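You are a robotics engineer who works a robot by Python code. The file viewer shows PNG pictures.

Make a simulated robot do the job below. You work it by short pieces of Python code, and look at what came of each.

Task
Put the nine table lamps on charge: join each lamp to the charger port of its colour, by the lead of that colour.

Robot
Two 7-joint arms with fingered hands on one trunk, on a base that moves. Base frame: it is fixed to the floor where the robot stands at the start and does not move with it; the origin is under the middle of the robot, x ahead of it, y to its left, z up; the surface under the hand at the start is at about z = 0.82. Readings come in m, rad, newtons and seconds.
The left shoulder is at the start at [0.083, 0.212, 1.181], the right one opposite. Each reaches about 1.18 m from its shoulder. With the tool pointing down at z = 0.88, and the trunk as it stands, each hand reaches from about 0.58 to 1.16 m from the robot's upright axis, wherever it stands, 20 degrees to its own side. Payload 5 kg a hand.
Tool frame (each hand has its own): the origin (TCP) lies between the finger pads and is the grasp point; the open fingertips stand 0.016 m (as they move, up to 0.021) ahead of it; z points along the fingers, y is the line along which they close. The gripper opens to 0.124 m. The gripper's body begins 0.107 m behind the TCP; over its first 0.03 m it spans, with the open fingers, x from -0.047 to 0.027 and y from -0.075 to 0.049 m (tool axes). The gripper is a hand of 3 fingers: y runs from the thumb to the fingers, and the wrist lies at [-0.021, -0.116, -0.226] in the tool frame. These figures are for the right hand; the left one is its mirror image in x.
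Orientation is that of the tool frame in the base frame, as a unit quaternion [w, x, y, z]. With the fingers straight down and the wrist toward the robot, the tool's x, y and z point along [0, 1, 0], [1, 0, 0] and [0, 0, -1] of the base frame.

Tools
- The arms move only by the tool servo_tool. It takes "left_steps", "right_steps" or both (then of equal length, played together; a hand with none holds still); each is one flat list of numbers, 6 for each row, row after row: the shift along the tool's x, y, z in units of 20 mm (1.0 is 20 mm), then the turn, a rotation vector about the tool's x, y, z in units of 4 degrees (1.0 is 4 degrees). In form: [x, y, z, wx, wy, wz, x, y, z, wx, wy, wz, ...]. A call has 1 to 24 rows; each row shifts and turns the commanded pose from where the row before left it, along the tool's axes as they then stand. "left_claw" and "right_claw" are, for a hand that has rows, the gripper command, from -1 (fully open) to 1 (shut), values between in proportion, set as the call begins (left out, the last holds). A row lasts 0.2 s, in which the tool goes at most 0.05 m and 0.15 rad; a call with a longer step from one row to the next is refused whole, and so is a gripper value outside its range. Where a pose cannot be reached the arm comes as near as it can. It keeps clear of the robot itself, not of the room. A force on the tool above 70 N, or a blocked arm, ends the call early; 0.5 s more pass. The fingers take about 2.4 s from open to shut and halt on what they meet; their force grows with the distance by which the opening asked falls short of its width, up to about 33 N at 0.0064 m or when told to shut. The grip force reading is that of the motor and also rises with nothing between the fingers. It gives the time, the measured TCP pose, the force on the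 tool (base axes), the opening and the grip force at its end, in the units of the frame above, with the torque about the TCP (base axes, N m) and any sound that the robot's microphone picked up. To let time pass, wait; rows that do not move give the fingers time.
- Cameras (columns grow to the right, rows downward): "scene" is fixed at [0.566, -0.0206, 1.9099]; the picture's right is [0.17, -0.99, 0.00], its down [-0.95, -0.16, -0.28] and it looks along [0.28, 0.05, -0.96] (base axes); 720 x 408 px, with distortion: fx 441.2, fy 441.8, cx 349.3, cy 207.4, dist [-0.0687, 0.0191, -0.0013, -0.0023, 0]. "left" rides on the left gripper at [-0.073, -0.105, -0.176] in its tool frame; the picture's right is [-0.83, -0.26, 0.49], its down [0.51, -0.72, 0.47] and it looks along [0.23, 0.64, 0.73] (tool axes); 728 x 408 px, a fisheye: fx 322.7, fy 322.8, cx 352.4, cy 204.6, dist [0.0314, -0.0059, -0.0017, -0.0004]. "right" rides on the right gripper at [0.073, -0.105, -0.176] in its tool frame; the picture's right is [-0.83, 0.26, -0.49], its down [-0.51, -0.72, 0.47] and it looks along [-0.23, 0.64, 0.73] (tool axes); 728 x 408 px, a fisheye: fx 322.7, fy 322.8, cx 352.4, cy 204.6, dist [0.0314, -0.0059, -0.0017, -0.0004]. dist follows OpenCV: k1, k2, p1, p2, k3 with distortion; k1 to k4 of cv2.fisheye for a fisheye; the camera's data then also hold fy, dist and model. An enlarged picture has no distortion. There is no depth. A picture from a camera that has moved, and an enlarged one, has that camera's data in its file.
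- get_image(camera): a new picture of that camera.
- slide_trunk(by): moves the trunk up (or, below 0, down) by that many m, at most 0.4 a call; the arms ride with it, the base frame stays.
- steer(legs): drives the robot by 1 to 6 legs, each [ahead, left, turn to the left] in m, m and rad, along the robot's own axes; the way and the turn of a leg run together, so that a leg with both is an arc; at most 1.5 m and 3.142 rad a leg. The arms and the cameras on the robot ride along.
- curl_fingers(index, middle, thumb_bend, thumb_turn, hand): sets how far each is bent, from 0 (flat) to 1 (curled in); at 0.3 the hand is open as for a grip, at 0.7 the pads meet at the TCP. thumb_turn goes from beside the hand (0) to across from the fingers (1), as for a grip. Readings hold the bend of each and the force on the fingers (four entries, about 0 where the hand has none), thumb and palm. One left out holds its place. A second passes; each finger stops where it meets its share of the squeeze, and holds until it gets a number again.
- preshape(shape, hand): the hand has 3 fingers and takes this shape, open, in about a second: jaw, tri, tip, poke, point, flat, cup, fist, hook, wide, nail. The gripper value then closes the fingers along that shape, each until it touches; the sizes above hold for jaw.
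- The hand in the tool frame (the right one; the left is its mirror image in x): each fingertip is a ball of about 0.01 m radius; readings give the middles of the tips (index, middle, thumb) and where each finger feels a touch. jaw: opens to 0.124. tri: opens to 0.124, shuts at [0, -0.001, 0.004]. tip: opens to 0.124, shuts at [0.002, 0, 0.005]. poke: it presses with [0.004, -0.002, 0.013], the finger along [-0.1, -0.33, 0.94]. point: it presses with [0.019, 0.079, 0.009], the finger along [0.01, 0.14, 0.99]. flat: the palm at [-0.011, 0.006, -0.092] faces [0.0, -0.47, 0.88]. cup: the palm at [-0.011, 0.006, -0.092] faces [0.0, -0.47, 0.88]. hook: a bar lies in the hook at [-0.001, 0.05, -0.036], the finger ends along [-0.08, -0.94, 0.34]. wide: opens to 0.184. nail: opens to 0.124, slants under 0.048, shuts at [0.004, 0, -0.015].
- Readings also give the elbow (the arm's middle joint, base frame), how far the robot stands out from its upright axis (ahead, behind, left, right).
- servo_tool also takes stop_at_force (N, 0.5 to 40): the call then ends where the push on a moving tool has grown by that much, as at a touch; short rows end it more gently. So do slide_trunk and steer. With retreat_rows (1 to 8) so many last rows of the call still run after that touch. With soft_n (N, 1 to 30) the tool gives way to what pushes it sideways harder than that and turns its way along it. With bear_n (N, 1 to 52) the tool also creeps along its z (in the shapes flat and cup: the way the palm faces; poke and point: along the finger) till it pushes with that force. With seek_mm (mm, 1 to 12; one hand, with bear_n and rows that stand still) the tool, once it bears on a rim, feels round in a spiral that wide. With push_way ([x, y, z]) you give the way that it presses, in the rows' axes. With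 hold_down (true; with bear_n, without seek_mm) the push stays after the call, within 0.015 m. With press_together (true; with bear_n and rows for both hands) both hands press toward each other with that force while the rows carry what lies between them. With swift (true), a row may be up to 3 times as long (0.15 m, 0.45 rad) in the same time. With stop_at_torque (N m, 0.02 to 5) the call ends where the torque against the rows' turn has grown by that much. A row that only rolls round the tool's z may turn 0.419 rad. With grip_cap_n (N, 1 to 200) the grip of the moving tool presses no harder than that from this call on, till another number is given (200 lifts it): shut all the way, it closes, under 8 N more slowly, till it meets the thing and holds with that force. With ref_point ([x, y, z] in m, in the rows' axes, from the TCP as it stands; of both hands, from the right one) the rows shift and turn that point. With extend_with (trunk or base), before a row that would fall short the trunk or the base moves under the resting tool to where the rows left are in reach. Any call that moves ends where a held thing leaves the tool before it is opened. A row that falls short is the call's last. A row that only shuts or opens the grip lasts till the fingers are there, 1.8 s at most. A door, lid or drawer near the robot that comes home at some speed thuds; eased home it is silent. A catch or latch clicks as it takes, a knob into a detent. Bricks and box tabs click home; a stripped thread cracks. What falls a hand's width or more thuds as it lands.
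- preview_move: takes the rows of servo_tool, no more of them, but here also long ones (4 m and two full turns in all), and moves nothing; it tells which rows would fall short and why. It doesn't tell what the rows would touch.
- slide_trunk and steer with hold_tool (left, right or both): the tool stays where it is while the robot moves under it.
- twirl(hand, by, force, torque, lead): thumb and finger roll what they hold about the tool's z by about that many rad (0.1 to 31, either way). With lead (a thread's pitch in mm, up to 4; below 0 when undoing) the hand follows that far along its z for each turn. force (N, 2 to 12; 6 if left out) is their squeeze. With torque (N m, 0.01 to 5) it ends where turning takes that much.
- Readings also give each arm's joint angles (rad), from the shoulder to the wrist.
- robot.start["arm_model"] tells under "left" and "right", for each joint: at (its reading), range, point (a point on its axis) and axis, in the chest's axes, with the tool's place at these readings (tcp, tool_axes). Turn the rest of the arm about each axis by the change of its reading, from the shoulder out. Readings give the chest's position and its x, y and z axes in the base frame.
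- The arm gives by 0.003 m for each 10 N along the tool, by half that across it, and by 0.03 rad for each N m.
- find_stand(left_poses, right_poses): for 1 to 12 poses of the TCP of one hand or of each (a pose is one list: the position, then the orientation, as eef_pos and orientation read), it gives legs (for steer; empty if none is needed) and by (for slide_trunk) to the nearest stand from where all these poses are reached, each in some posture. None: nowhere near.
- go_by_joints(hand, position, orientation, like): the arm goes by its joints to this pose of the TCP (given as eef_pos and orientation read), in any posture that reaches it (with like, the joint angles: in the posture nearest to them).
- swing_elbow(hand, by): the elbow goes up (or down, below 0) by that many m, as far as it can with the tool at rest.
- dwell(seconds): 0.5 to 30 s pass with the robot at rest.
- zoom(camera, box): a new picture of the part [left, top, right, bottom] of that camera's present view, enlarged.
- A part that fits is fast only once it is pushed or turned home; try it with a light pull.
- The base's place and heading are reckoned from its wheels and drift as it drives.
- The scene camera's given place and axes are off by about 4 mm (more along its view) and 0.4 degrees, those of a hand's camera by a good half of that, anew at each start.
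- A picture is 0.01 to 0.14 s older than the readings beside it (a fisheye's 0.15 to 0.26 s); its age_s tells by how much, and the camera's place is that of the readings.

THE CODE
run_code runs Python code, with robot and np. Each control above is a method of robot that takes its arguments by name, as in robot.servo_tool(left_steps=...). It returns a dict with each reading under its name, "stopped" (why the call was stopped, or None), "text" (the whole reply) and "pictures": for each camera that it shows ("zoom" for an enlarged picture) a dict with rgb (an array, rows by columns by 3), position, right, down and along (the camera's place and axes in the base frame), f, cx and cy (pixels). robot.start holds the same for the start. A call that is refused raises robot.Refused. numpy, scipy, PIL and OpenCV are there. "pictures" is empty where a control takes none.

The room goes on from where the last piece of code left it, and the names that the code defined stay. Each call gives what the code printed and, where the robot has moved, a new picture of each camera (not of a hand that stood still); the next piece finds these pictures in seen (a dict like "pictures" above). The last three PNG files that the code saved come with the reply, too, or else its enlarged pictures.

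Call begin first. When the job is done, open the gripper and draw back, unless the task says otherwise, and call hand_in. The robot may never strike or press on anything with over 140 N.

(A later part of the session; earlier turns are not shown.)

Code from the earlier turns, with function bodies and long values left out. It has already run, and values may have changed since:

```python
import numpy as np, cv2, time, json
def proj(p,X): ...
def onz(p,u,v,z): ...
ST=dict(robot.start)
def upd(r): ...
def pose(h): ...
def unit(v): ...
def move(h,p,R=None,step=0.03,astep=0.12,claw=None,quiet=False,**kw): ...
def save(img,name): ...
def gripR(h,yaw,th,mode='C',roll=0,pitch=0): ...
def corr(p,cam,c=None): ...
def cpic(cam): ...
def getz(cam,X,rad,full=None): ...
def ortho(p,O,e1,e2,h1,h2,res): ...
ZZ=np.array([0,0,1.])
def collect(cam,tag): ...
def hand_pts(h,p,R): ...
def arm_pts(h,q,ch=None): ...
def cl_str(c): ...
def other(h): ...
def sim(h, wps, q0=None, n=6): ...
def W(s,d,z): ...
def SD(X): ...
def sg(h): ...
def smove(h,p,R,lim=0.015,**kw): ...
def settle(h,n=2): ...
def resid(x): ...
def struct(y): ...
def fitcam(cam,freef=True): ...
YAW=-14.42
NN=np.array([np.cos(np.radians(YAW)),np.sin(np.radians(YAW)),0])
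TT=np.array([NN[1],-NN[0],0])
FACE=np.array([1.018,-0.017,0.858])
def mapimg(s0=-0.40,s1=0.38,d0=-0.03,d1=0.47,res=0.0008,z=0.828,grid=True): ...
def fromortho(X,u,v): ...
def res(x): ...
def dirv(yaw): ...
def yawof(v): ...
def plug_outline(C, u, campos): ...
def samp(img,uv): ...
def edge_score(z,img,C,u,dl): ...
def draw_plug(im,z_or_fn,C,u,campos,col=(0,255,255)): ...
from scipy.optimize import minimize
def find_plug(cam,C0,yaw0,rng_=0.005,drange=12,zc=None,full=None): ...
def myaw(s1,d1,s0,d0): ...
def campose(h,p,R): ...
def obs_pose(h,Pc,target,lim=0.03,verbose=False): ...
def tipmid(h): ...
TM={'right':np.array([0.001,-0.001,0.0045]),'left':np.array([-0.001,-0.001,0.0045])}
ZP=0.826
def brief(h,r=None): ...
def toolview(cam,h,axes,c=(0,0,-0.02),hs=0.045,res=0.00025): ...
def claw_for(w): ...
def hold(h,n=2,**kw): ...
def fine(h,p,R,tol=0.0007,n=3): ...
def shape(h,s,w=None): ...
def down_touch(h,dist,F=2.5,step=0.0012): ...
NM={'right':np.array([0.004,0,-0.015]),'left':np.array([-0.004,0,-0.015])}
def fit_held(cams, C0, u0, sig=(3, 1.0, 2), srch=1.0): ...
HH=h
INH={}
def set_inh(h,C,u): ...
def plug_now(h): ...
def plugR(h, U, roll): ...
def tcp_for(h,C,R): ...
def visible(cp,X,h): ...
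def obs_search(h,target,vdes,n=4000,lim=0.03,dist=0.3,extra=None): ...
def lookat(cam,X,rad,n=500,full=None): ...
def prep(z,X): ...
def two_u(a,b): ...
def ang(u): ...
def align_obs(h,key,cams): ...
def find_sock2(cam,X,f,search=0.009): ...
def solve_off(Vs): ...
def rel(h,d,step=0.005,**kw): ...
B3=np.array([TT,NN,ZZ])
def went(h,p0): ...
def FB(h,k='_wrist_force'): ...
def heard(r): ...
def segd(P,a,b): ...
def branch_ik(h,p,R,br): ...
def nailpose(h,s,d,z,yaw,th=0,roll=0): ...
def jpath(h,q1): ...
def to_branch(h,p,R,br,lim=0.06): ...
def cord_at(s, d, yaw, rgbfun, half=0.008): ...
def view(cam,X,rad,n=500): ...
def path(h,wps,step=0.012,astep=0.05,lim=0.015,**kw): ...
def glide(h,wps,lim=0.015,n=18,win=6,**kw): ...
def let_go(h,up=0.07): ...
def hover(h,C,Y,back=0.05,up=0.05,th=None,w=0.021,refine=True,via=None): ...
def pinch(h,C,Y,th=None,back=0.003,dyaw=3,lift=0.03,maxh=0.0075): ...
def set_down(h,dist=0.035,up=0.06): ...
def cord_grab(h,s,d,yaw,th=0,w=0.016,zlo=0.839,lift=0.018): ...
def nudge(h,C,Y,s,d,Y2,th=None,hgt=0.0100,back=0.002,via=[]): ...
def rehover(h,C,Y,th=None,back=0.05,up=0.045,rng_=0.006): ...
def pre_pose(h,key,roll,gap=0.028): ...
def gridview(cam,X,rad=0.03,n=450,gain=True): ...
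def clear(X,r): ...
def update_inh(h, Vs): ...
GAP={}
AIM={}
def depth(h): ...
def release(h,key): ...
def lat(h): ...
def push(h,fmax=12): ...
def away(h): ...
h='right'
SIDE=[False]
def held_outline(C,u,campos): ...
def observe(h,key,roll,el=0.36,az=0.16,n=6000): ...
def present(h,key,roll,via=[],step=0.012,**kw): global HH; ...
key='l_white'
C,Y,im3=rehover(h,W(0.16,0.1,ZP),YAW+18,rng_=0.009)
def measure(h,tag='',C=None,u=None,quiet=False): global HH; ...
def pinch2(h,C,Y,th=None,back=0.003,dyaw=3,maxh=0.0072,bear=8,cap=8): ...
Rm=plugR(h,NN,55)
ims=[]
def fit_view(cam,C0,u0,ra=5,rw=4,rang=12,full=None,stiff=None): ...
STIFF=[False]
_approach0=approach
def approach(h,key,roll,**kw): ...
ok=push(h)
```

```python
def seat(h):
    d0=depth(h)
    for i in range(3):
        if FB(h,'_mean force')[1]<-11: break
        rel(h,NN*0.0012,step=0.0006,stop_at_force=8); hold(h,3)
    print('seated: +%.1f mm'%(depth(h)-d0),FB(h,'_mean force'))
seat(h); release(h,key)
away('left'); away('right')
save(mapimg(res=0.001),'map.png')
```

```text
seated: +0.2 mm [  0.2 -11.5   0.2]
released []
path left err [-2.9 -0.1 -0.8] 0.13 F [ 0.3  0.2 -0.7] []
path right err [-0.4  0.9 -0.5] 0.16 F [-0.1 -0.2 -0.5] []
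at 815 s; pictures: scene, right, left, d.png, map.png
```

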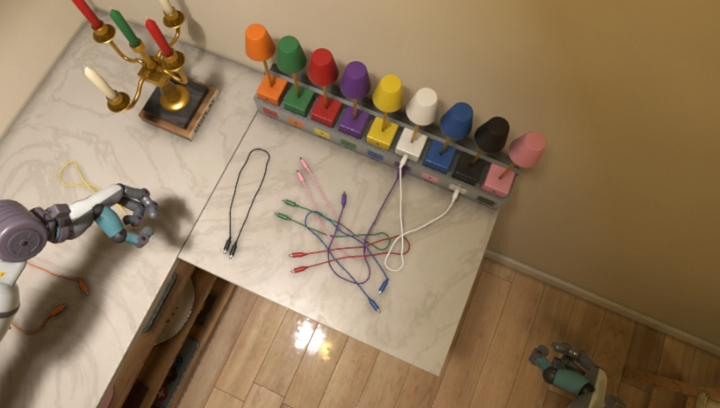

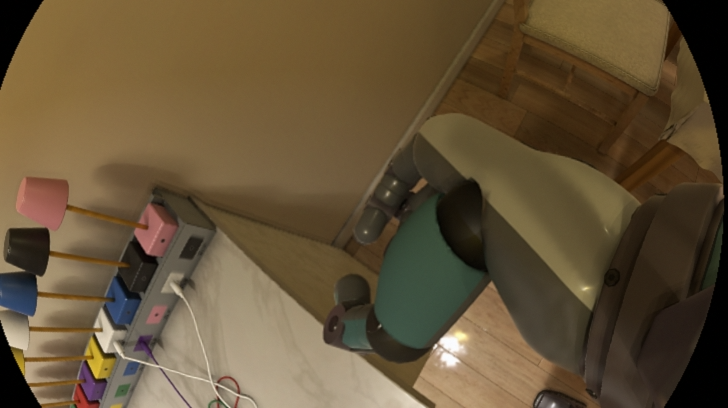

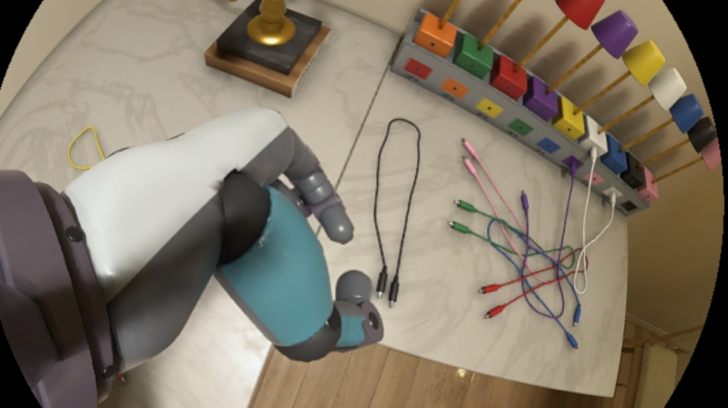

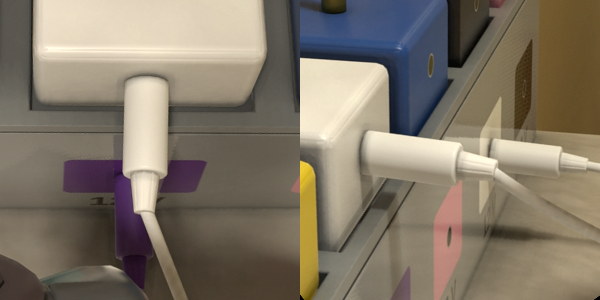

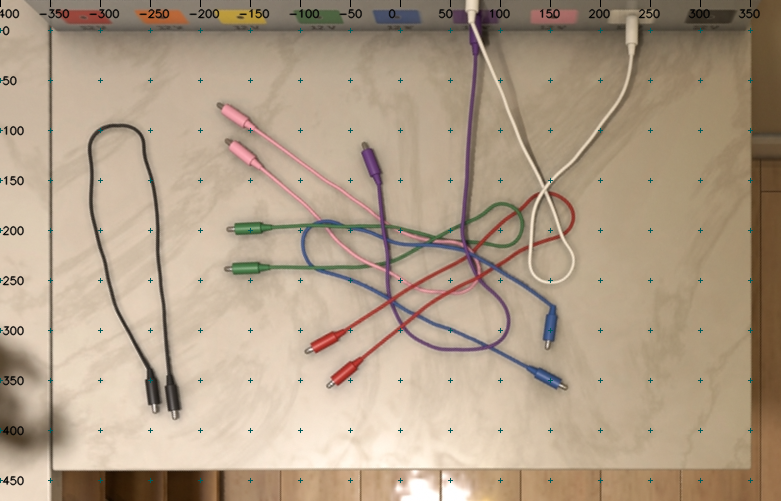

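```python
f=cpic('right'); print('chair seat',SD(onz(f,535,60,0.45)),SD(onz(f,655,90,0.45)),'table cloth',SD(onz(f,680,110,0.75)))
Cr,Yr,im=find_plug('scene',W(-0.054,0.342,ZP),115,0.006)
Cr1,Yr1,im1=find_plug('scene',W(-0.075,0.312,ZP),105,0.006)
save(np.hstack([im,im1]),'a.png')
FAR_R=(W(0.72,0.42,1.12),gripR('right',YAW+15,60,'C',60))
print('right',cl_str(sim('right',[FAR_R])[0]),proj(campose('right',*FAR_R),W(0.1,0.22,0.83)))
smove('right',*FAR_R)
h='left'; ya=Yr-180-YAW; print(ya)
pull=[nailpose(h,-0.04,0.36,0.89,ya),nailpose(h,0.08,0.39,0.91,-70,10,5),nailpose(h,0.24,0.37,0.93,-85,20,10),nailpose(h,0.38,0.31,0.98,-90,30,15),nailpose(h,0.46,0.3,1.08,-90,40,20),nailpose(h,0.46,0.3,1.25,-85,50,25),nailpose(h,0.3,0.27,1.42,-70,55,30),nailpose(h,0.24,0.27,1.48,-60,55,35)]
q=None
for w in [nailpose(h,-0.054,0.342,0.93,ya),nailpose(h,-0.054,0.342,0.832,ya)]+pull:
    c,q=sim(h,[w],q); print(SD(w[0]).round(2),cl_str(c),q.round(1))
```

```text
chair seat [1.1619 0.2435 0.45  ] [1.2828 0.6153 0.45  ] table cloth [0.9821 0.5831 0.75  ]
plug scene [-56.5 343.5 826. ] yaw 116.1 score 8.32
plug scene [-76.3 312.1 826. ] yaw 104.7 score 8.24
right lamp 394 tip 358 wall 382 cand 947 tab 206 jm 121 -e -0 oth 609 [347.6028 407.6966]
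move right err [-2.8 -2.8  3.9] 0.64 F [0.9, 1.6, -0.4]
-49.48294549645924
[-0.06  0.34  0.92] lamp 295 tip 317 wall 378 cand 205 tab 125 jm 386 -e -0 oth 576 [ 2.1  0.8 -1.7  2.1 -2.2  1.6 -1.3]
[-0.06  0.34  0.82] lamp 293 tip 317 wall 378 cand 377 tab 27 jm 427 -e -0 oth 572 [ 2.1  0.7 -1.9  2.1 -2.4  1.5 -1.2]
[-0.04  0.36  0.88] lamp 302 tip 326 wall 387 cand 379 tab 56 jm 376 -e -0 oth 573 [ 2.2  0.7 -1.9  2.1 -2.3  1.5 -1.2]
[0.08 0.39 0.89] lamp 318 tip 344 wall 403 cand 373 tab 93 jm 276 -e -0 oth 528 [ 2.1  0.7 -1.8  2.2 -2.2  1.3 -1.3]
[0.24 0.37 0.91] lamp 308 tip 342 wall 392 cand 346 tab 105 jm 305 -e -0 oth 431 [ 2.1  0.5 -1.6  2.1 -2.1  1.2 -1.4]
[0.38 0.31 0.97] lamp 253 tip 286 wall 328 cand 347 tab 124 jm 495 -e -0 oth 335 [ 2.1  0.2 -1.5  1.8 -2.   1.1 -1.5]
[0.47 0.3  1.07] lamp 251 tip 293 wall 317 cand 383 tab 185 jm 481 -e -0 oth 255 [ 2.1  0.1 -1.4  1.7 -1.8  1.1 -1.4]
[0.47 0.3  1.24] lamp 266 tip 319 wall 318 cand 406 tab 286 jm 486 -e -0 oth 245 [ 2.3  0.1 -1.3  1.6 -1.6  1.1 -1.2]
[0.31 0.27 1.41] lamp 292 tip 326 wall 304 cand 392 tab 321 jm 538 -e -0 oth 304 [ 2.4  0.3 -1.1  1.5 -1.5  1.3 -1.1]
[0.25 0.27 1.47] lamp 379 tip 380 wall 309 cand 399 tab 347 jm 471 -e -0 oth 522 [ 2.5  0.3 -1.1  1.5 -1.5  1.4 -1. ]
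at 817 s; pictures: scene, right, a.png
```

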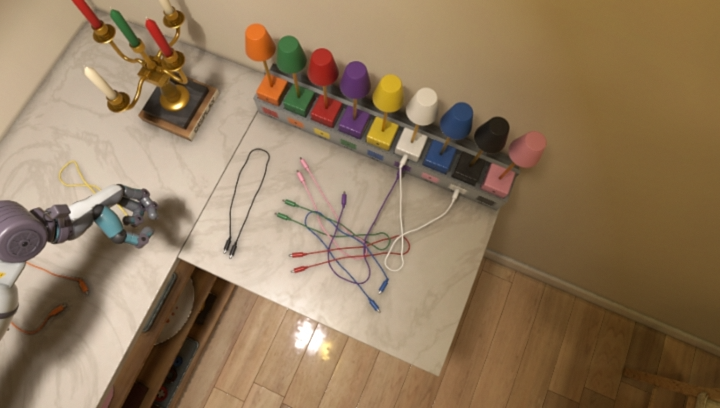

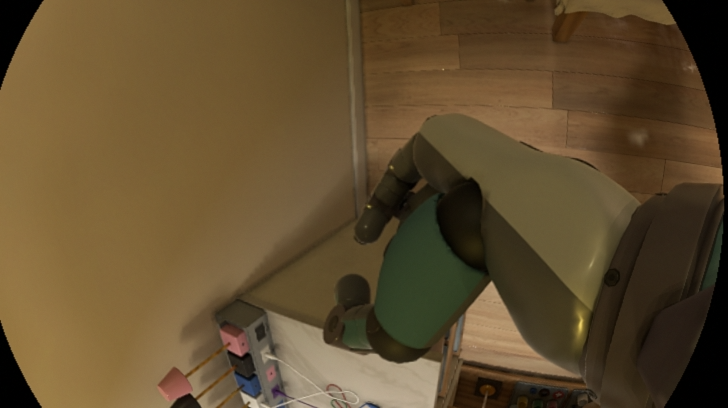

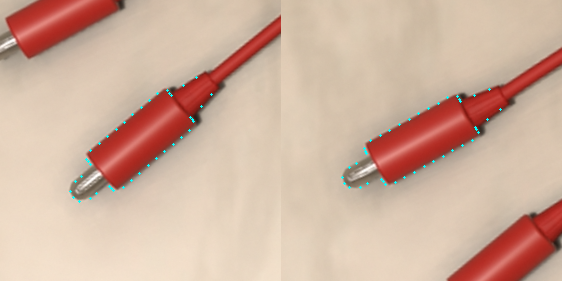

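```python
smove('right',W(0.62,0.38,1.08),gripR('right',YAW+65,60,'C',45))
def sweep(h,C,Y,th=0,wide=0.085,w0=0.02):
    R=gripR(h,Y,th); shape(h,'tip',w0)
    path(h,[(C+ZZ*0.11-R@TM[h],R)],step=0.035,astep=0.12); smove(h,C+ZZ*0.035-R@TM[h],R,lim=0.005,quiet=True)
    fine(h,C+ZZ*0.016-R@TM[h],R,tol=0.001)
    r=down_touch(h,0.014); p,R_=pose(h); print('tips off by',(B3@(p+R_@TM[h]-C)*1000).round(1),r.get(h+'_touch'))
    move(h,pose(h)[0]+ZZ*0.002,R,quiet=True); r=hold(h,8,claw=claw_for(wide)); print(ST[h+'_opening'])
    rel(h,ZZ*0.05,step=0.01)
sweep(h,Cr,Yr-180)
shape(h,'nail',0.021)
R=gripR(h,Yr-180,0); smove(h,Cr+ZZ*0.06+dirv(Yr)*0.03-R@NM[h],R,quiet=True); hold(h)
C,Y,im=find_plug(h,Cr,Yr,0.005,12)
save(np.hstack([im,cv2.resize(gridview(h,Cr,0.08),(281,281))]),'a.png')
```

```text
move right err [ 2.8  2.9 -3.1] 0.56 F [-0.5, 0.0, 0.3]
path left err [ 2.1  3.7 -2.2] 0.01 F [ 0.7 -0.4  0.2] []
STOPPED stopped in row 11 (left hand): the force on the tool changed by as much as was asked; the commanded pose now lies on the row's line, as far along as the tool got
tips off by [1.8 0.4 6. ] None
0.084
plug left [-53.6 340.4 826. ] yaw 114.9 score 6.49
at 846 s; pictures: scene, right, left, a.png
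```

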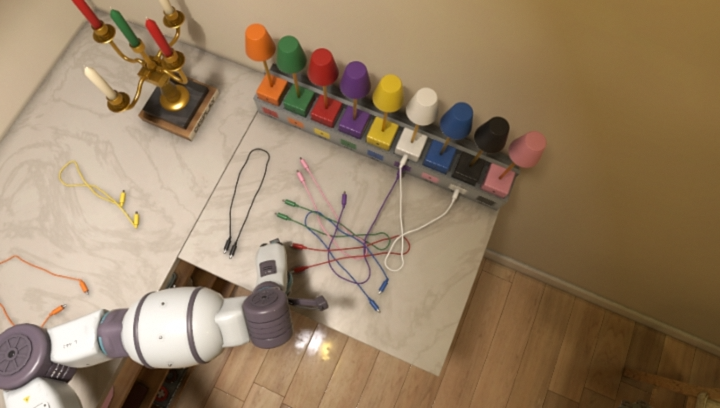

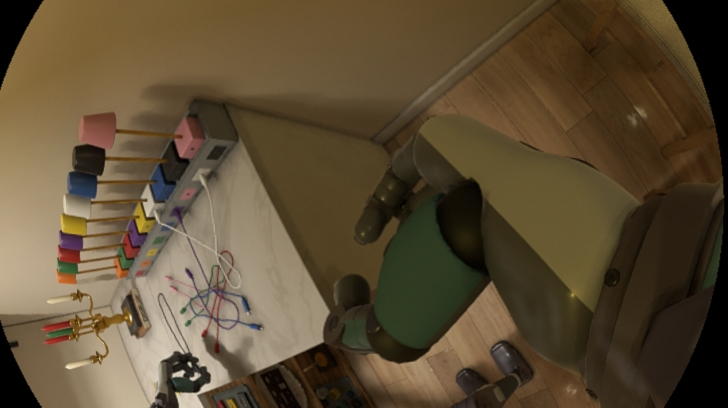

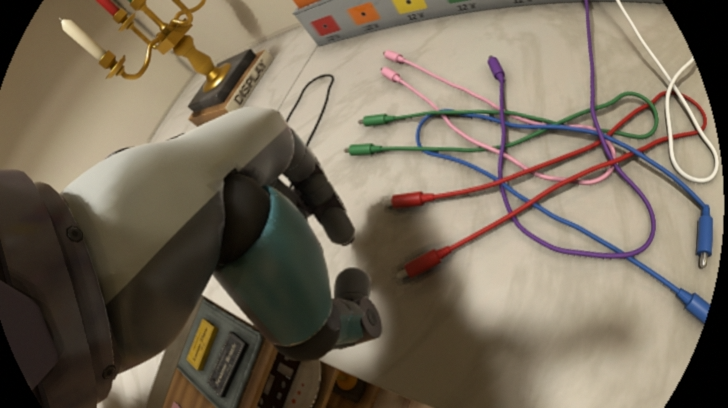

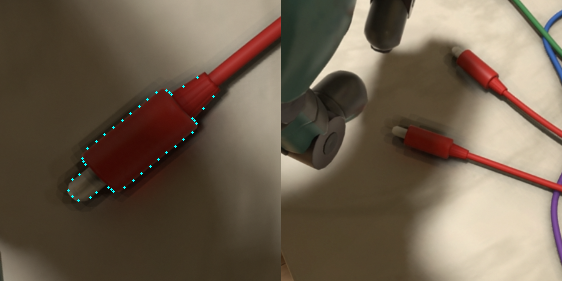

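```python
pinch2(h,C,Y-180,th=0,back=0.0,bear=6)
rel(h,ZZ*0.01,step=0.004); r=hold(h,3,claw=1,grip_cap_n=24); brief(h,r)
path(h,pull[:3],step=0.005,stop_at_force=3); hold(h)
save(view('right',W(0.1,0.26,0.83),0.17,450),'a.png')
```

```text
STOPPED stopped in row 14 (left hand): the force on the tool changed by as much as was asked; the commanded pose now lies on the row's line, as far along as the tool got
nails off by [ 0.4 -0.8  3.6] [[-0.0096, 0.0147, -0.0042], None, None]
pressed: off by [ 0.2 -1.   2.9] [[-0.0099, 0.0137, -0.0062], None, None] [-1.7  0.2  6. ]
l t 857.9 SD [-57.7 344.8 813.6] F [-0.3, 1.6, 6.1] open 0.0075 grip 8.2 ff [10.5, 0.1, 0.1, 0.0, 5.7, 0.0]
   tips [-0.0057, 0.0121, -0.0158] [-0.0034, -0.0136, -0.0176] touch [[-0.0088, 0.0098, -0.01], None, [-0.0039, -0.0062, -0.0134]] stopped None
closed: off by [-1.2 -1.8  2.6]
l t 859.6 SD [-58.6 344.8 820.4] F [-0.1, 0.2, -0.5] open 0.0033 grip 23.8 ff [22.7, 0.1, 0.1, 0.0, 23.2, 0.0]
   tips [-0.008, 0.0105, -0.0137] [-0.0019, -0.0122, -0.0176] touch [[-0.0049, 0.0045, -0.0104], None, [-0.0054, -0.0059, -0.0126]] stopped None
path left err [ 0.2 -2.4  0.5] 0.67 F [-0.4  0.4 -0.7] []
at 876 s; pictures: scene, left, a.png
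```

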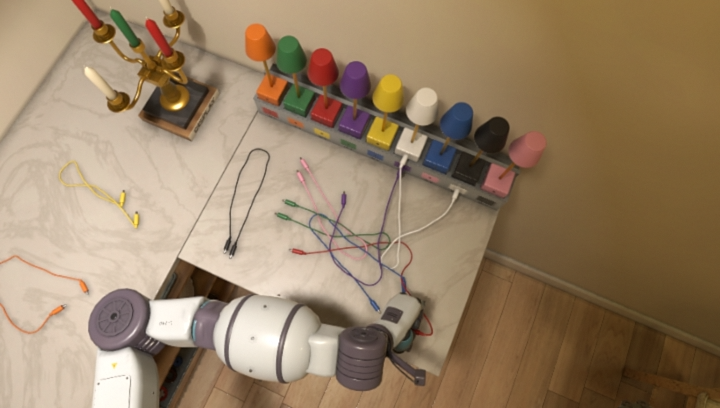

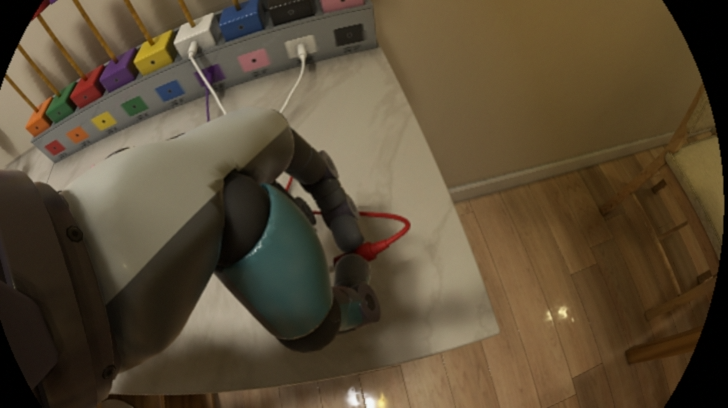

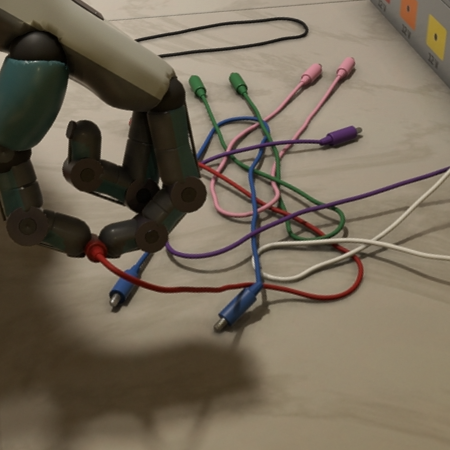

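```python
path(h,pull[3:4],step=0.005,stop_at_force=3); hold(h)
i1=view('right',W(0.12,0.24,0.84),0.15,400)
path(h,pull[4:5],step=0.005,stop_at_force=3); hold(h)
save(np.hstack([i1,view('right',W(0.12,0.24,0.84),0.15,400)]),'a.png')
```

```text
path left err [-1.3 -0.1 -1.6] 0.59 F [-0.2  1.1 -0.2] []
path left err [-0.4 -0.4 -0.5] 0.44 F [ 0.2 -0.6 -0.5] []
at 892 s; pictures: scene, left, a.png
```

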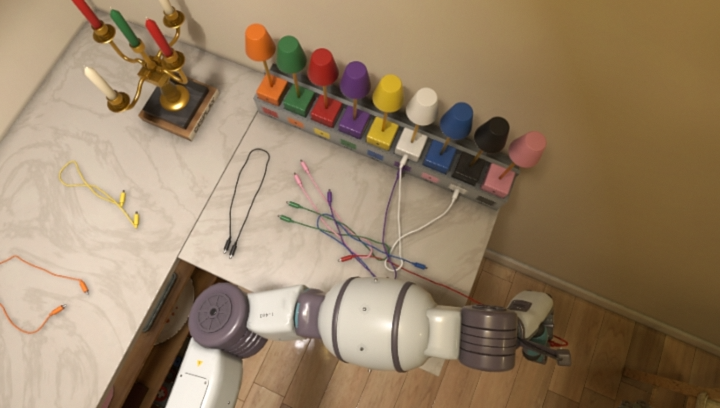

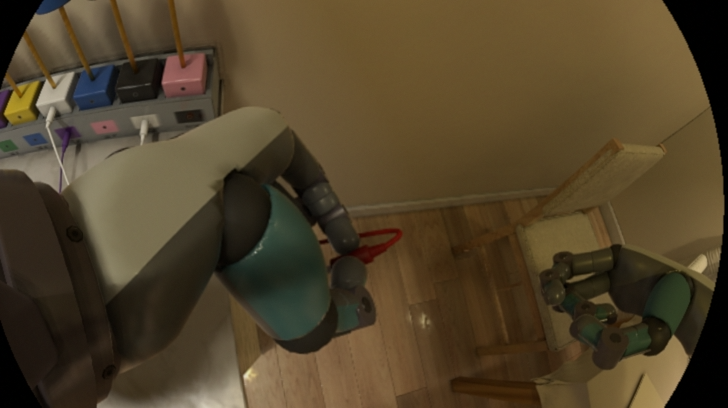

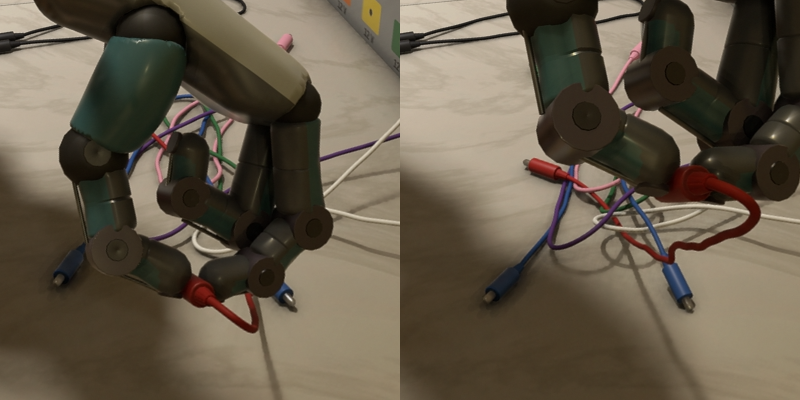

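```python
path(h,[nailpose(h,0.47,0.29,1.16,-88,45,22)],step=0.004,stop_at_force=3); hold(h)
i1=view('right',W(0.1,0.23,0.85),0.13,400)
path(h,[nailpose(h,0.47,0.29,1.24,-85,50,25)],step=0.004,stop_at_force=3); hold(h)
save(np.hstack([i1,view('right',W(0.1,0.23,0.85),0.13,400)]),'a.png')
```

```text
path left err [1.9 0.9 1.1] 0.51 F [ 0.2 -0.4  0. ] []
path left err [-0.1 -1.2 -0.3] 0.41 F [-0.5  0.6 -1.2] []
at 905 s; pictures: scene, left, a.png
```

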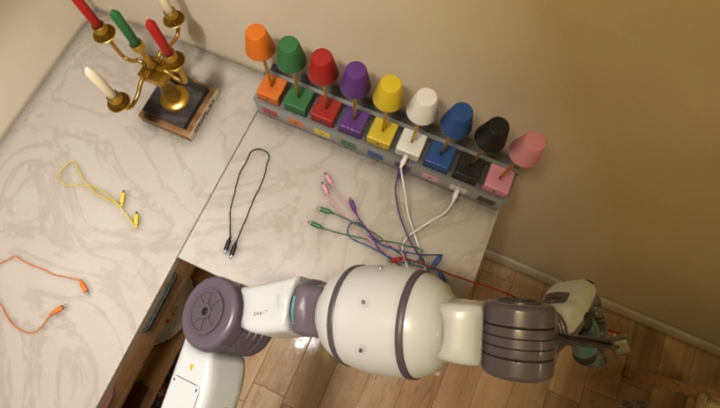

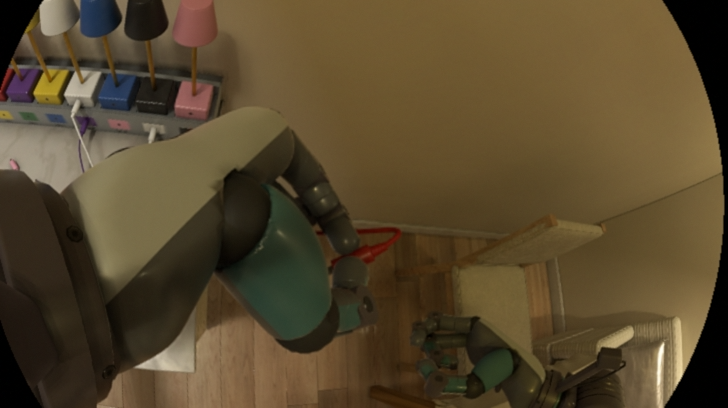

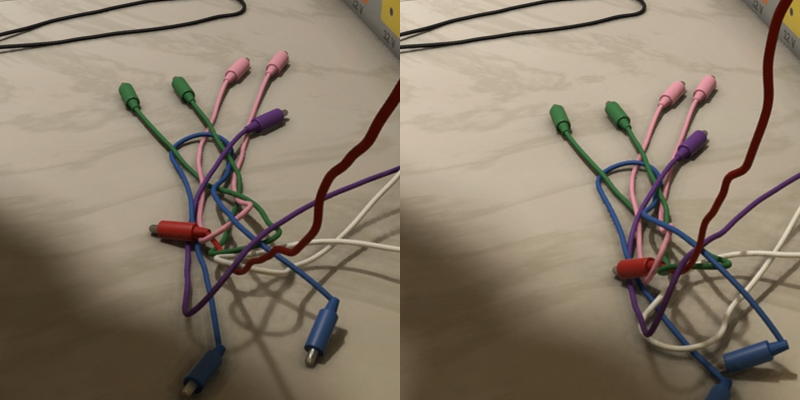

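```python
r=hold(h,6); print(FB(h,'_mean force'))
save(np.hstack([gridview('right',W(0.16,0.23,0.86),0.085,500),gridview('scene',W(0.15,0.2,0.85),0.1,500)]),'a.png')
```

```text
[-0.2 -0.3 -0.4]
at 907 s; pictures: scene, a.png
```

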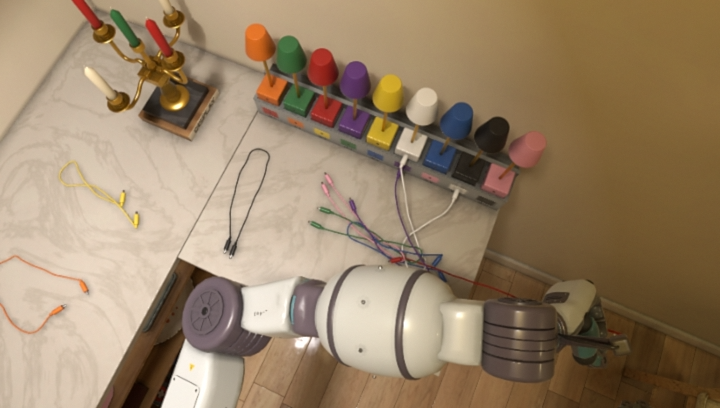

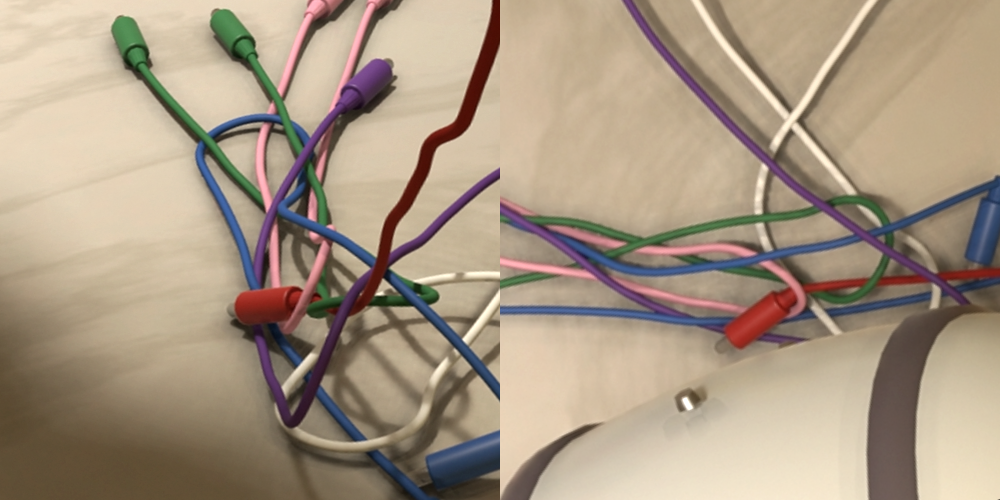

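```python
path(h,[nailpose(h,0.36,0.28,1.33,-78,52,28)],step=0.005,stop_at_force=3); hold(h)
i1=gridview('right',W(0.15,0.23,0.87),0.11,400)
path(h,[nailpose(h,0.27,0.27,1.40,-68,55,30)],step=0.004,stop_at_force=3); hold(h)
save(np.hstack([i1,gridview('right',W(0.15,0.23,0.87),0.11,400)]),'a.png')
```

```text
path left err [-2.7  1.9 -0.4] 0.22 F [ 1.   0.2 -0.3] []
path left err [ 1.9 -1.4 -0.2] 0.28 F [ 0.6 -0.8  0. ] []
at 922 s; pictures: scene, left, a.png
```

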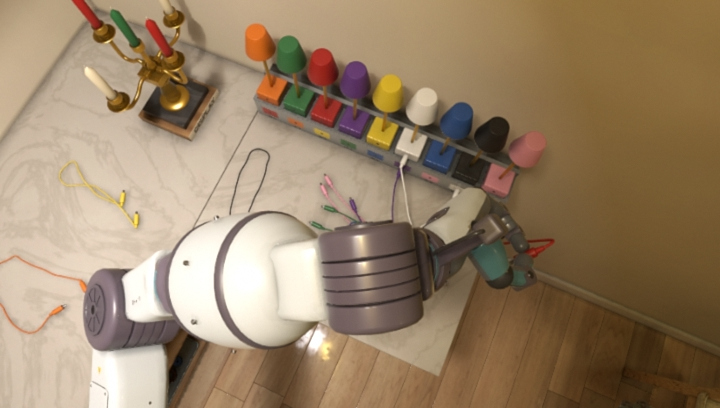

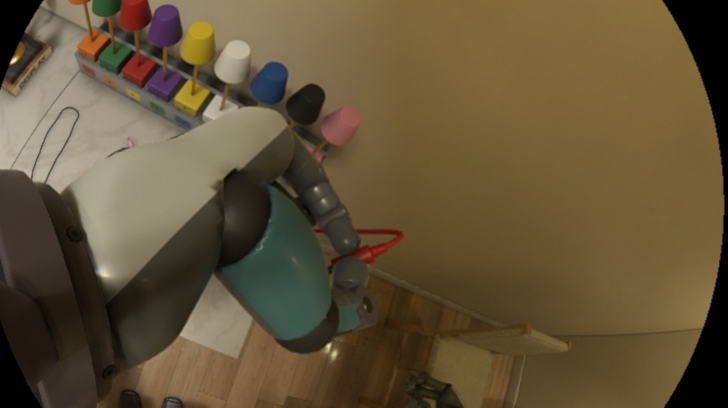

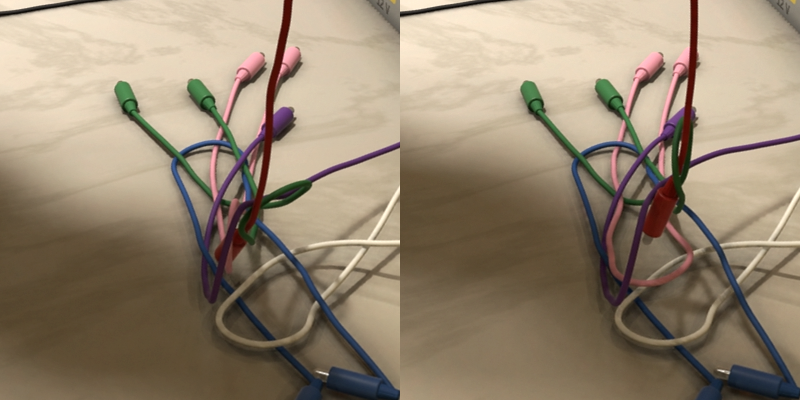

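```python
path(h,[nailpose(h,0.22,0.27,1.44,-62,55,33)],step=0.003,stop_at_force=3); r=hold(h); print(heard(r))
i1=gridview('right',W(0.16,0.23,0.88),0.11,400)
path(h,[nailpose(h,0.2,0.28,1.48,-60,55,35)],step=0.003,stop_at_force=3); r=hold(h); print(heard(r))
save(np.hstack([i1,gridview('right',W(0.16,0.23,0.88),0.11,400)]),'a.png')
```

```text
path left err [0.1 0.2 0.5] 0.51 F [-0.5 -0.   0. ] []
[]
path left err [-2.6  0.  -0.3] 0.39 F [-1.1  0.1 -0.4] []
[]
at 933 s; pictures: scene, left, a.png
```

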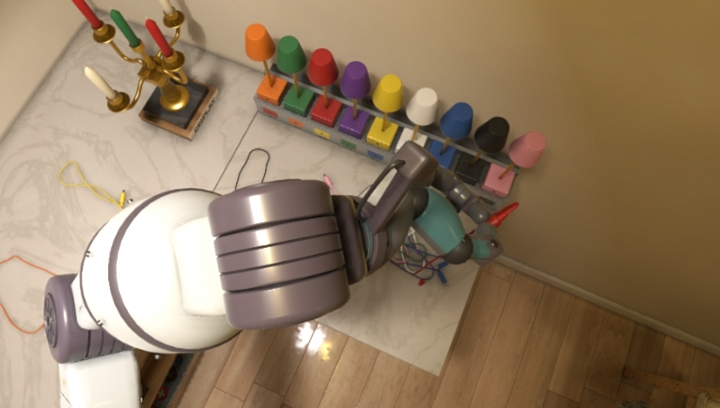

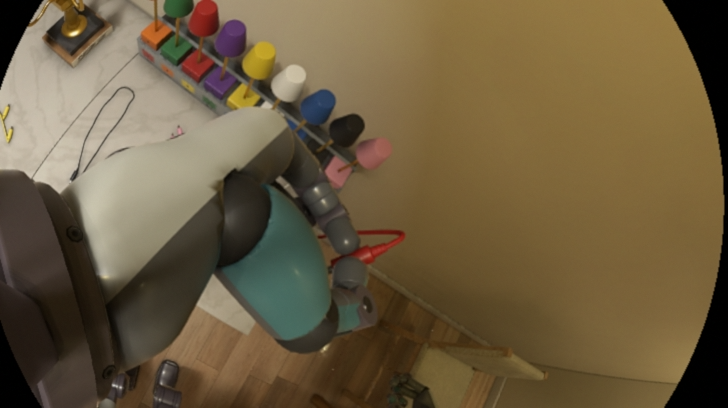

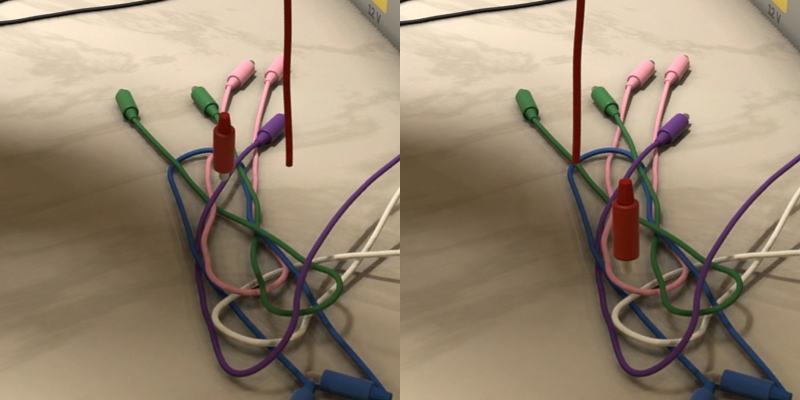

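```python
over=[nailpose(h,-0.15,0.33,1.48,-50,55,35),nailpose(h,-0.45,0.46,1.48,-30,55,35),nailpose(h,-0.66,0.5,1.47,-15,58,35)]
lay=[nailpose(h,-0.66,0.5,1.40,-15,55,35),nailpose(h,-0.66,0.5,1.37,-15,55,35),nailpose(h,-0.55,0.5,1.27,-25,45,25),nailpose(h,-0.44,0.47,1.15,-50,30,15),nailpose(h,-0.41,0.36,1.0,-90,10,5),nailpose(h,-0.40,0.25,0.86,-120,0,0)]
q=None
for w in over+lay:
    c,q=sim(h,[w],q); print(SD(w[0]).round(2),cl_str(c),q.round(1))
```

```text
[-0.14  0.33  1.47] lamp 416 tip 413 wall 333 cand 377 tab 328 jm 422 -e -0 oth 545 [ 2.5  0.9 -1.1  1.5 -1.3  1.6 -1.3]
[-0.44  0.45  1.47] lamp 463 tip 455 wall 402 cand 315 tab 314 jm 257 -e -0 oth 604 [ 2.5  1.2 -1.   1.4 -1.4  1.7 -1.5]
[-0.65  0.49  1.46] lamp 618 tip 579 wall 527 cand 311 tab 313 jm 256 -e -0 oth 621 [ 2.5  1.2 -1.   1.  -1.7  1.7 -1.7]
[-0.65  0.49  1.39] lamp 684 tip 643 wall 560 cand 309 tab 301 jm 306 -e -0 oth 623 [ 2.4  1.3 -1.   1.1 -1.6  1.7 -1.7]
[-0.65  0.49  1.36] lamp 672 tip 632 wall 561 cand 296 tab 295 jm 368 -e -0 oth 625 [ 2.3  1.3 -0.9  1.2 -1.6  1.6 -1.7]
[-0.54  0.5   1.26] lamp 594 tip 554 wall 560 cand 246 tab 284 jm 447 -e -0 oth 627 [ 2.   1.5 -0.9  1.6 -1.5  1.4 -1.8]
[-0.43  0.47  1.14] lamp 474 tip 472 wall 513 cand 205 tab 275 jm 598 -e -0 oth 628 [ 1.9  1.5 -0.9  1.8 -1.5  1.3 -2.2]
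[-0.41  0.36  0.98] lamp 316 tip 338 wall 383 cand 115 tab 192 jm 0 -e -9 oth 620 [ 1.8  1.2 -1.   1.6 -1.6  1.2 -3. ]
[-0.4   0.25  0.84] lamp 176 tip 202 wall 254 cand 41 tab 66 jm 0 -e -244 oth 597 [ 1.6  0.9 -1.   1.2 -1.6  1.1 -3. ]
at 933 s; pictures: none, as the robot has not moved
```

```python
lay=lay[:2]+[nailpose(h,-0.55,0.5,1.27,0,45,30),nailpose(h,-0.45,0.47,1.15,25,30,25),nailpose(h,-0.42,0.38,1.0,55,10,15),nailpose(h,-0.41,0.29,0.86,80,0,0),nailpose(h,-0.41,0.28,0.85,85,0,0)]
q=None
for w in over+lay:
    c,q=sim(h,[w],q)
    if c['jm']<0.25 or c['cand']<0.08: print(SD(w[0]).round(2),cl_str(c),q.round(1))
glide(h,over[:1],n=16,win=8); glide(h,over[1:],n=16,win=8); upd(robot.dwell(seconds=2))
path(h,lay[:2],step=0.003); upd(robot.dwell(seconds=2))
```

```text
[-0.45  0.46  1.14] lamp 485 tip 472 wall 530 cand 239 tab 277 jm 222 -e -0 oth 627 [ 2.   1.4 -1.1  2.  -1.9  1.8 -0.7]
[-0.42  0.38  0.99] lamp 317 tip 359 wall 367 cand 115 tab 185 jm 150 -e -0 oth 609 [ 2.4  1.  -1.9  1.6 -1.7  1.8 -0.3]
[-0.41  0.29  0.84] lamp 119 tip 265 wall 195 cand -6 tab 55 jm 131 -e -0 oth 558 [ 2.2  0.5 -2.1  0.8 -1.3  1.9 -0.2]
[-0.41  0.28  0.84] lamp 108 tip 255 wall 182 cand -18 tab 45 jm 111 -e -0 oth 550 [ 2.1  0.5 -2.1  0.7 -1.2  1.9 -0.2]
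glide left err [1.2 0.6 1.8] 0.42 F [-0.3 -0.1 -0.3] []
glide left err [ 1.6 -0.6 -1.5] 0.24 F [0.3 0.2 0. ] []
path left err [ 0.7 -1.9  1.4] 0.32 F [-0.6  0.  -0.5] []
at 959 s; pictures: scene, left
```

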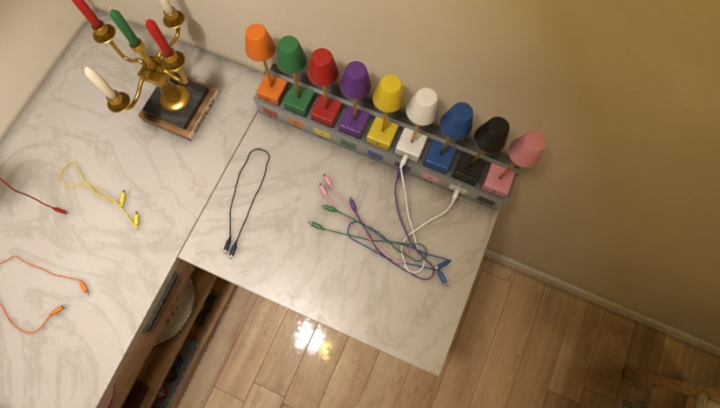

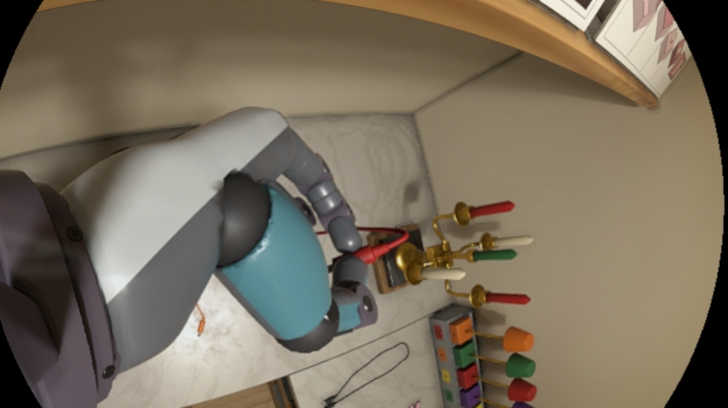

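```python
f1=cpic('left'); print(SD(f1['position']))
path(h,lay[2:3],step=0.008); hold(h); f2=cpic('left'); save(f2['rgb'],'a.png')
for z in(1.35,1.4,1.45,1.5): print(z,[SD(onz(f1,*uv,z)).round(2) for uv in((655,105),(520,40),(400,12))])
fin=[nailpose(h,-0.47,0.49,1.15,20,30,25),nailpose(h,-0.43,0.42,1.0,45,10,15),nailpose(h,-0.41,0.345,0.87,65,0,0),nailpose(h,-0.41,0.34,0.85,68,0,0)]
q=None
for w in fin:
    c,q=sim(h,[w],q); print(SD(w[0]).round(2),cl_str(c),q.round(1))
```

```text
[-0.6819  0.5892  1.5537]
path left err [-3.3  1.9 -1.6] 0.43 F [ 0.6 -0.3  0.4] []
1.35 [array([-0.94, -1.78,  1.35]), array([-0.9 ,  0.11,  1.35]), array([-0.88,  0.37,  1.35])]
1.4 [array([-0.88, -1.2 ,  1.4 ]), array([-0.84,  0.23,  1.4 ]), array([-0.83,  0.42,  1.4 ])]
1.45 [array([-0.81, -0.62,  1.45]), array([-0.79,  0.35,  1.45]), array([-0.78,  0.48,  1.45])]
1.5 [array([-0.75, -0.04,  1.5 ]), array([-0.74,  0.46,  1.5 ]), array([-0.73,  0.53,  1.5 ])]
[-0.47  0.48  1.14] lamp 511 tip 498 wall 552 cand 251 tab 275 jm 282 -e -0 oth 628 [ 1.9  1.5 -1.   2.  -1.9  1.7 -0.8]
[-0.43  0.42  0.99] lamp 357 tip 402 wall 409 cand 146 tab 185 jm 146 -e -0 oth 617 [ 2.3  1.2 -1.8  1.7 -1.8  1.8 -0.4]
[-0.41  0.35  0.86] lamp 184 tip 321 wall 265 cand 50 tab 65 jm 182 -e -0 oth 581 [ 2.3  0.7 -2.1  1.2 -1.4  1.8 -0.3]
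[-0.41  0.34  0.84] lamp 175 tip 316 wall 257 cand 42 tab 45 jm 192 -e -0 oth 578 [ 2.3  0.7 -2.1  1.1 -1.4  1.8 -0.3]
at 964 s; pictures: scene, left, a.png
```

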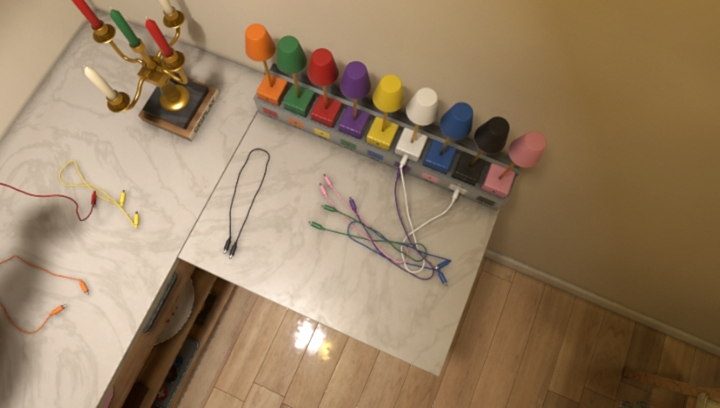

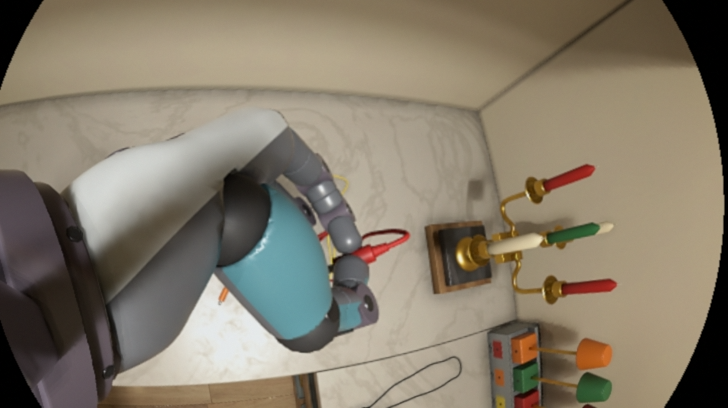

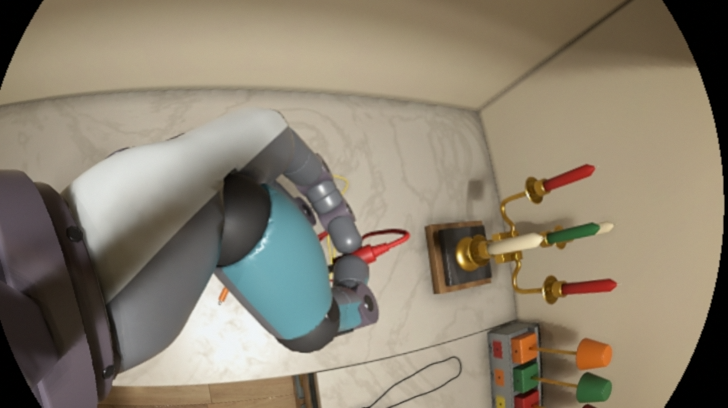

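```python
_clear1=clear
def clear(X,r):
    c=_clear1(X,r); s=(X-FACE)@TT
    c['wall']=min(c['wall'],(s+0.93-r).min(),(np.hypot(np.maximum(s+0.72,0),np.maximum(1.42-X[:,2],0))-r).min(),(0.92-s-r).min()); return c
path(h,fin,step=0.008,lim=0.03); set_down(h)
path(h,[nailpose(h,-0.38,0.42,0.98,20,30,20)],step=0.03,astep=0.12); away('left')
save(mapimg(res=0.001),'map.png')
save(mapimg(-0.11,0.31,0.08,0.33,0.00045),'m1.png')
```

```text
path left err [ 3.8 -0.  -0.5] 0.52 F [-0.  -0.6  0.8] []
STOPPED stopped in row 10 (left hand): the force on the tool changed by as much as was asked; the commanded pose now lies on the row's line, as far along as the tool got
down True [-413.  337.  832.]
path left err [ 1.4 -2.8 -0.1] 0.57 F [-0.1  1.5  0.2] []
path left err [-1.1  2.4 -0.4] 0.18 F [ 0.4 -0.1 -0.3] []
at 990 s; pictures: scene, left, map.png, m1.png
```

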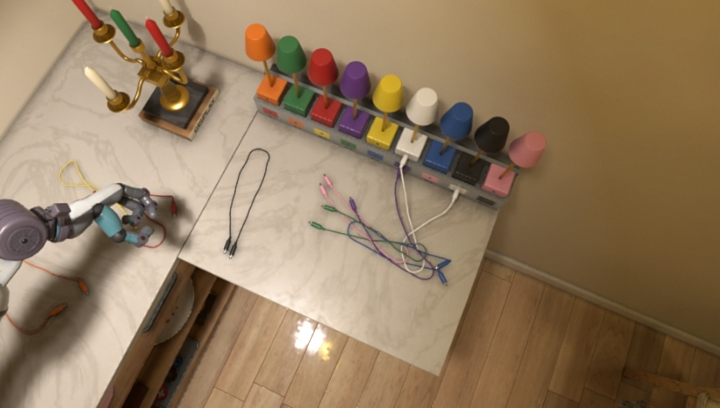

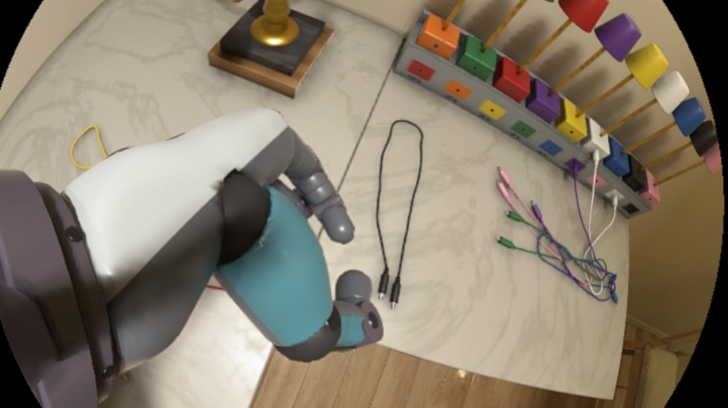

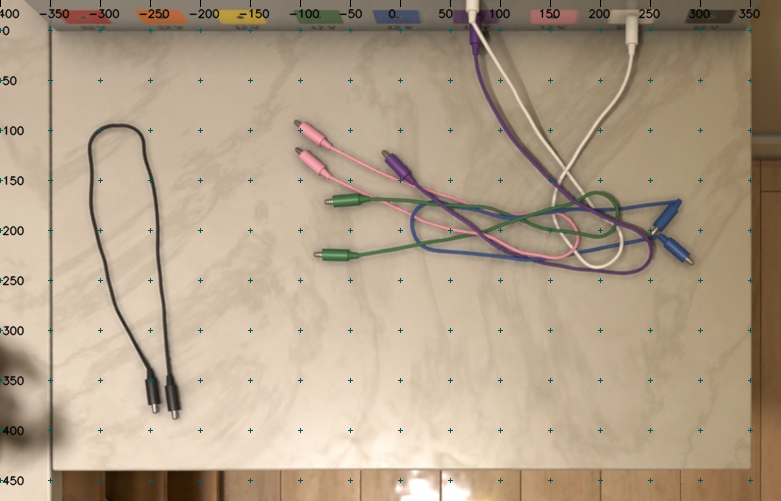

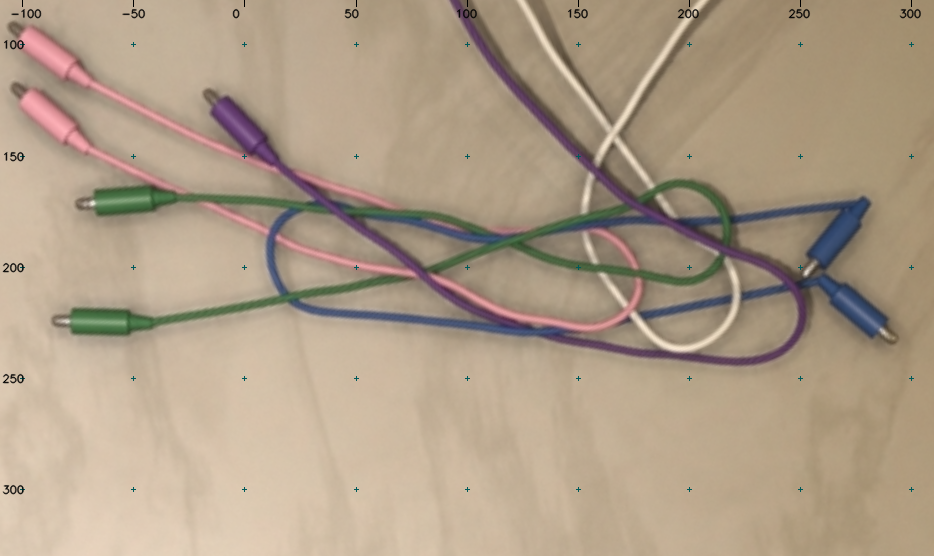

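```python
h='right'
Cp,Yp,im=find_plug('scene',W(-0.004,0.133,ZP),YAW+42,0.006)
C,Y,im2=hover(h,Cp,Yp,th=30,via=[nailpose(h,0.35,0.3,1.03,40,40,20)])
C,Y=nudge(h,C,Y,0.0,0.09,YAW+55,th=30)
C,Y,im3=rehover(h,C,Y,th=25)
save(np.hstack([im,im2,im3]),'a.png')
def lift_test(h,cap=22,up=0.02):
    rel(h,ZZ*0.008,step=0.004); r=hold(h,3,claw=1,grip_cap_n=cap); t=r.get(h+'_touch'); print('grip',ST[h+'_finger forces'][0],t)
    if not t or t[0] is None or t[2] is None or (t[0][2]+t[2][2])/2>-0.0062: raise RuntimeError('poor grip')
    rel(h,ZZ*up,step=0.006)
pinch2(h,C,Y,th=25,back=0.001); lift_test(h)
```

```text
plug scene [ -2.5 136.  826. ] yaw 29.4 score 7.23
Traceback (most recent call last):
  File "code98", line 4, in <module>
    C,Y,im2=hover(h,Cp,Yp,th=30,via=[nailpose(h,0.35,0.3,1.03,40,40,20)])
            ~~~~~^^^^^^^^^^^^^^^^^^^^^^^^^^^^^^^^^^^^^^^^^^^^^^^^^^^^^^^^
  File "code58", line 10, in hover
    path(h,(via or [])+[(P+ZZ*0.08,R)],step=0.035,astep=0.12); smove(h,P,R,lim=0.005,quiet=True); hold(h)
    ~~~~^^^^^^^^^^^^^^^^^^^^^^^^^^^^^^^^^^^^^^^^^^^^^^^^^^^^^
  File "code50", line 4, in path
    if min(w['lamp'],w['cand'],w['wall'],w['tab'],w['oth'])<lim or w['-e']<-0.004: raise RuntimeError('unsafe '+cl_str(w))
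                                                                                   ^^^^^^^^^^^^^^^^^^^^^^^^^^^^^^^^^^^^^^^
RuntimeError: unsafe lamp 152 tip 143 wall -72 cand 416 tab 141 jm 107 -e -0 oth 294
at 992 s; pictures: scene, right, 1260_zoom.png
```

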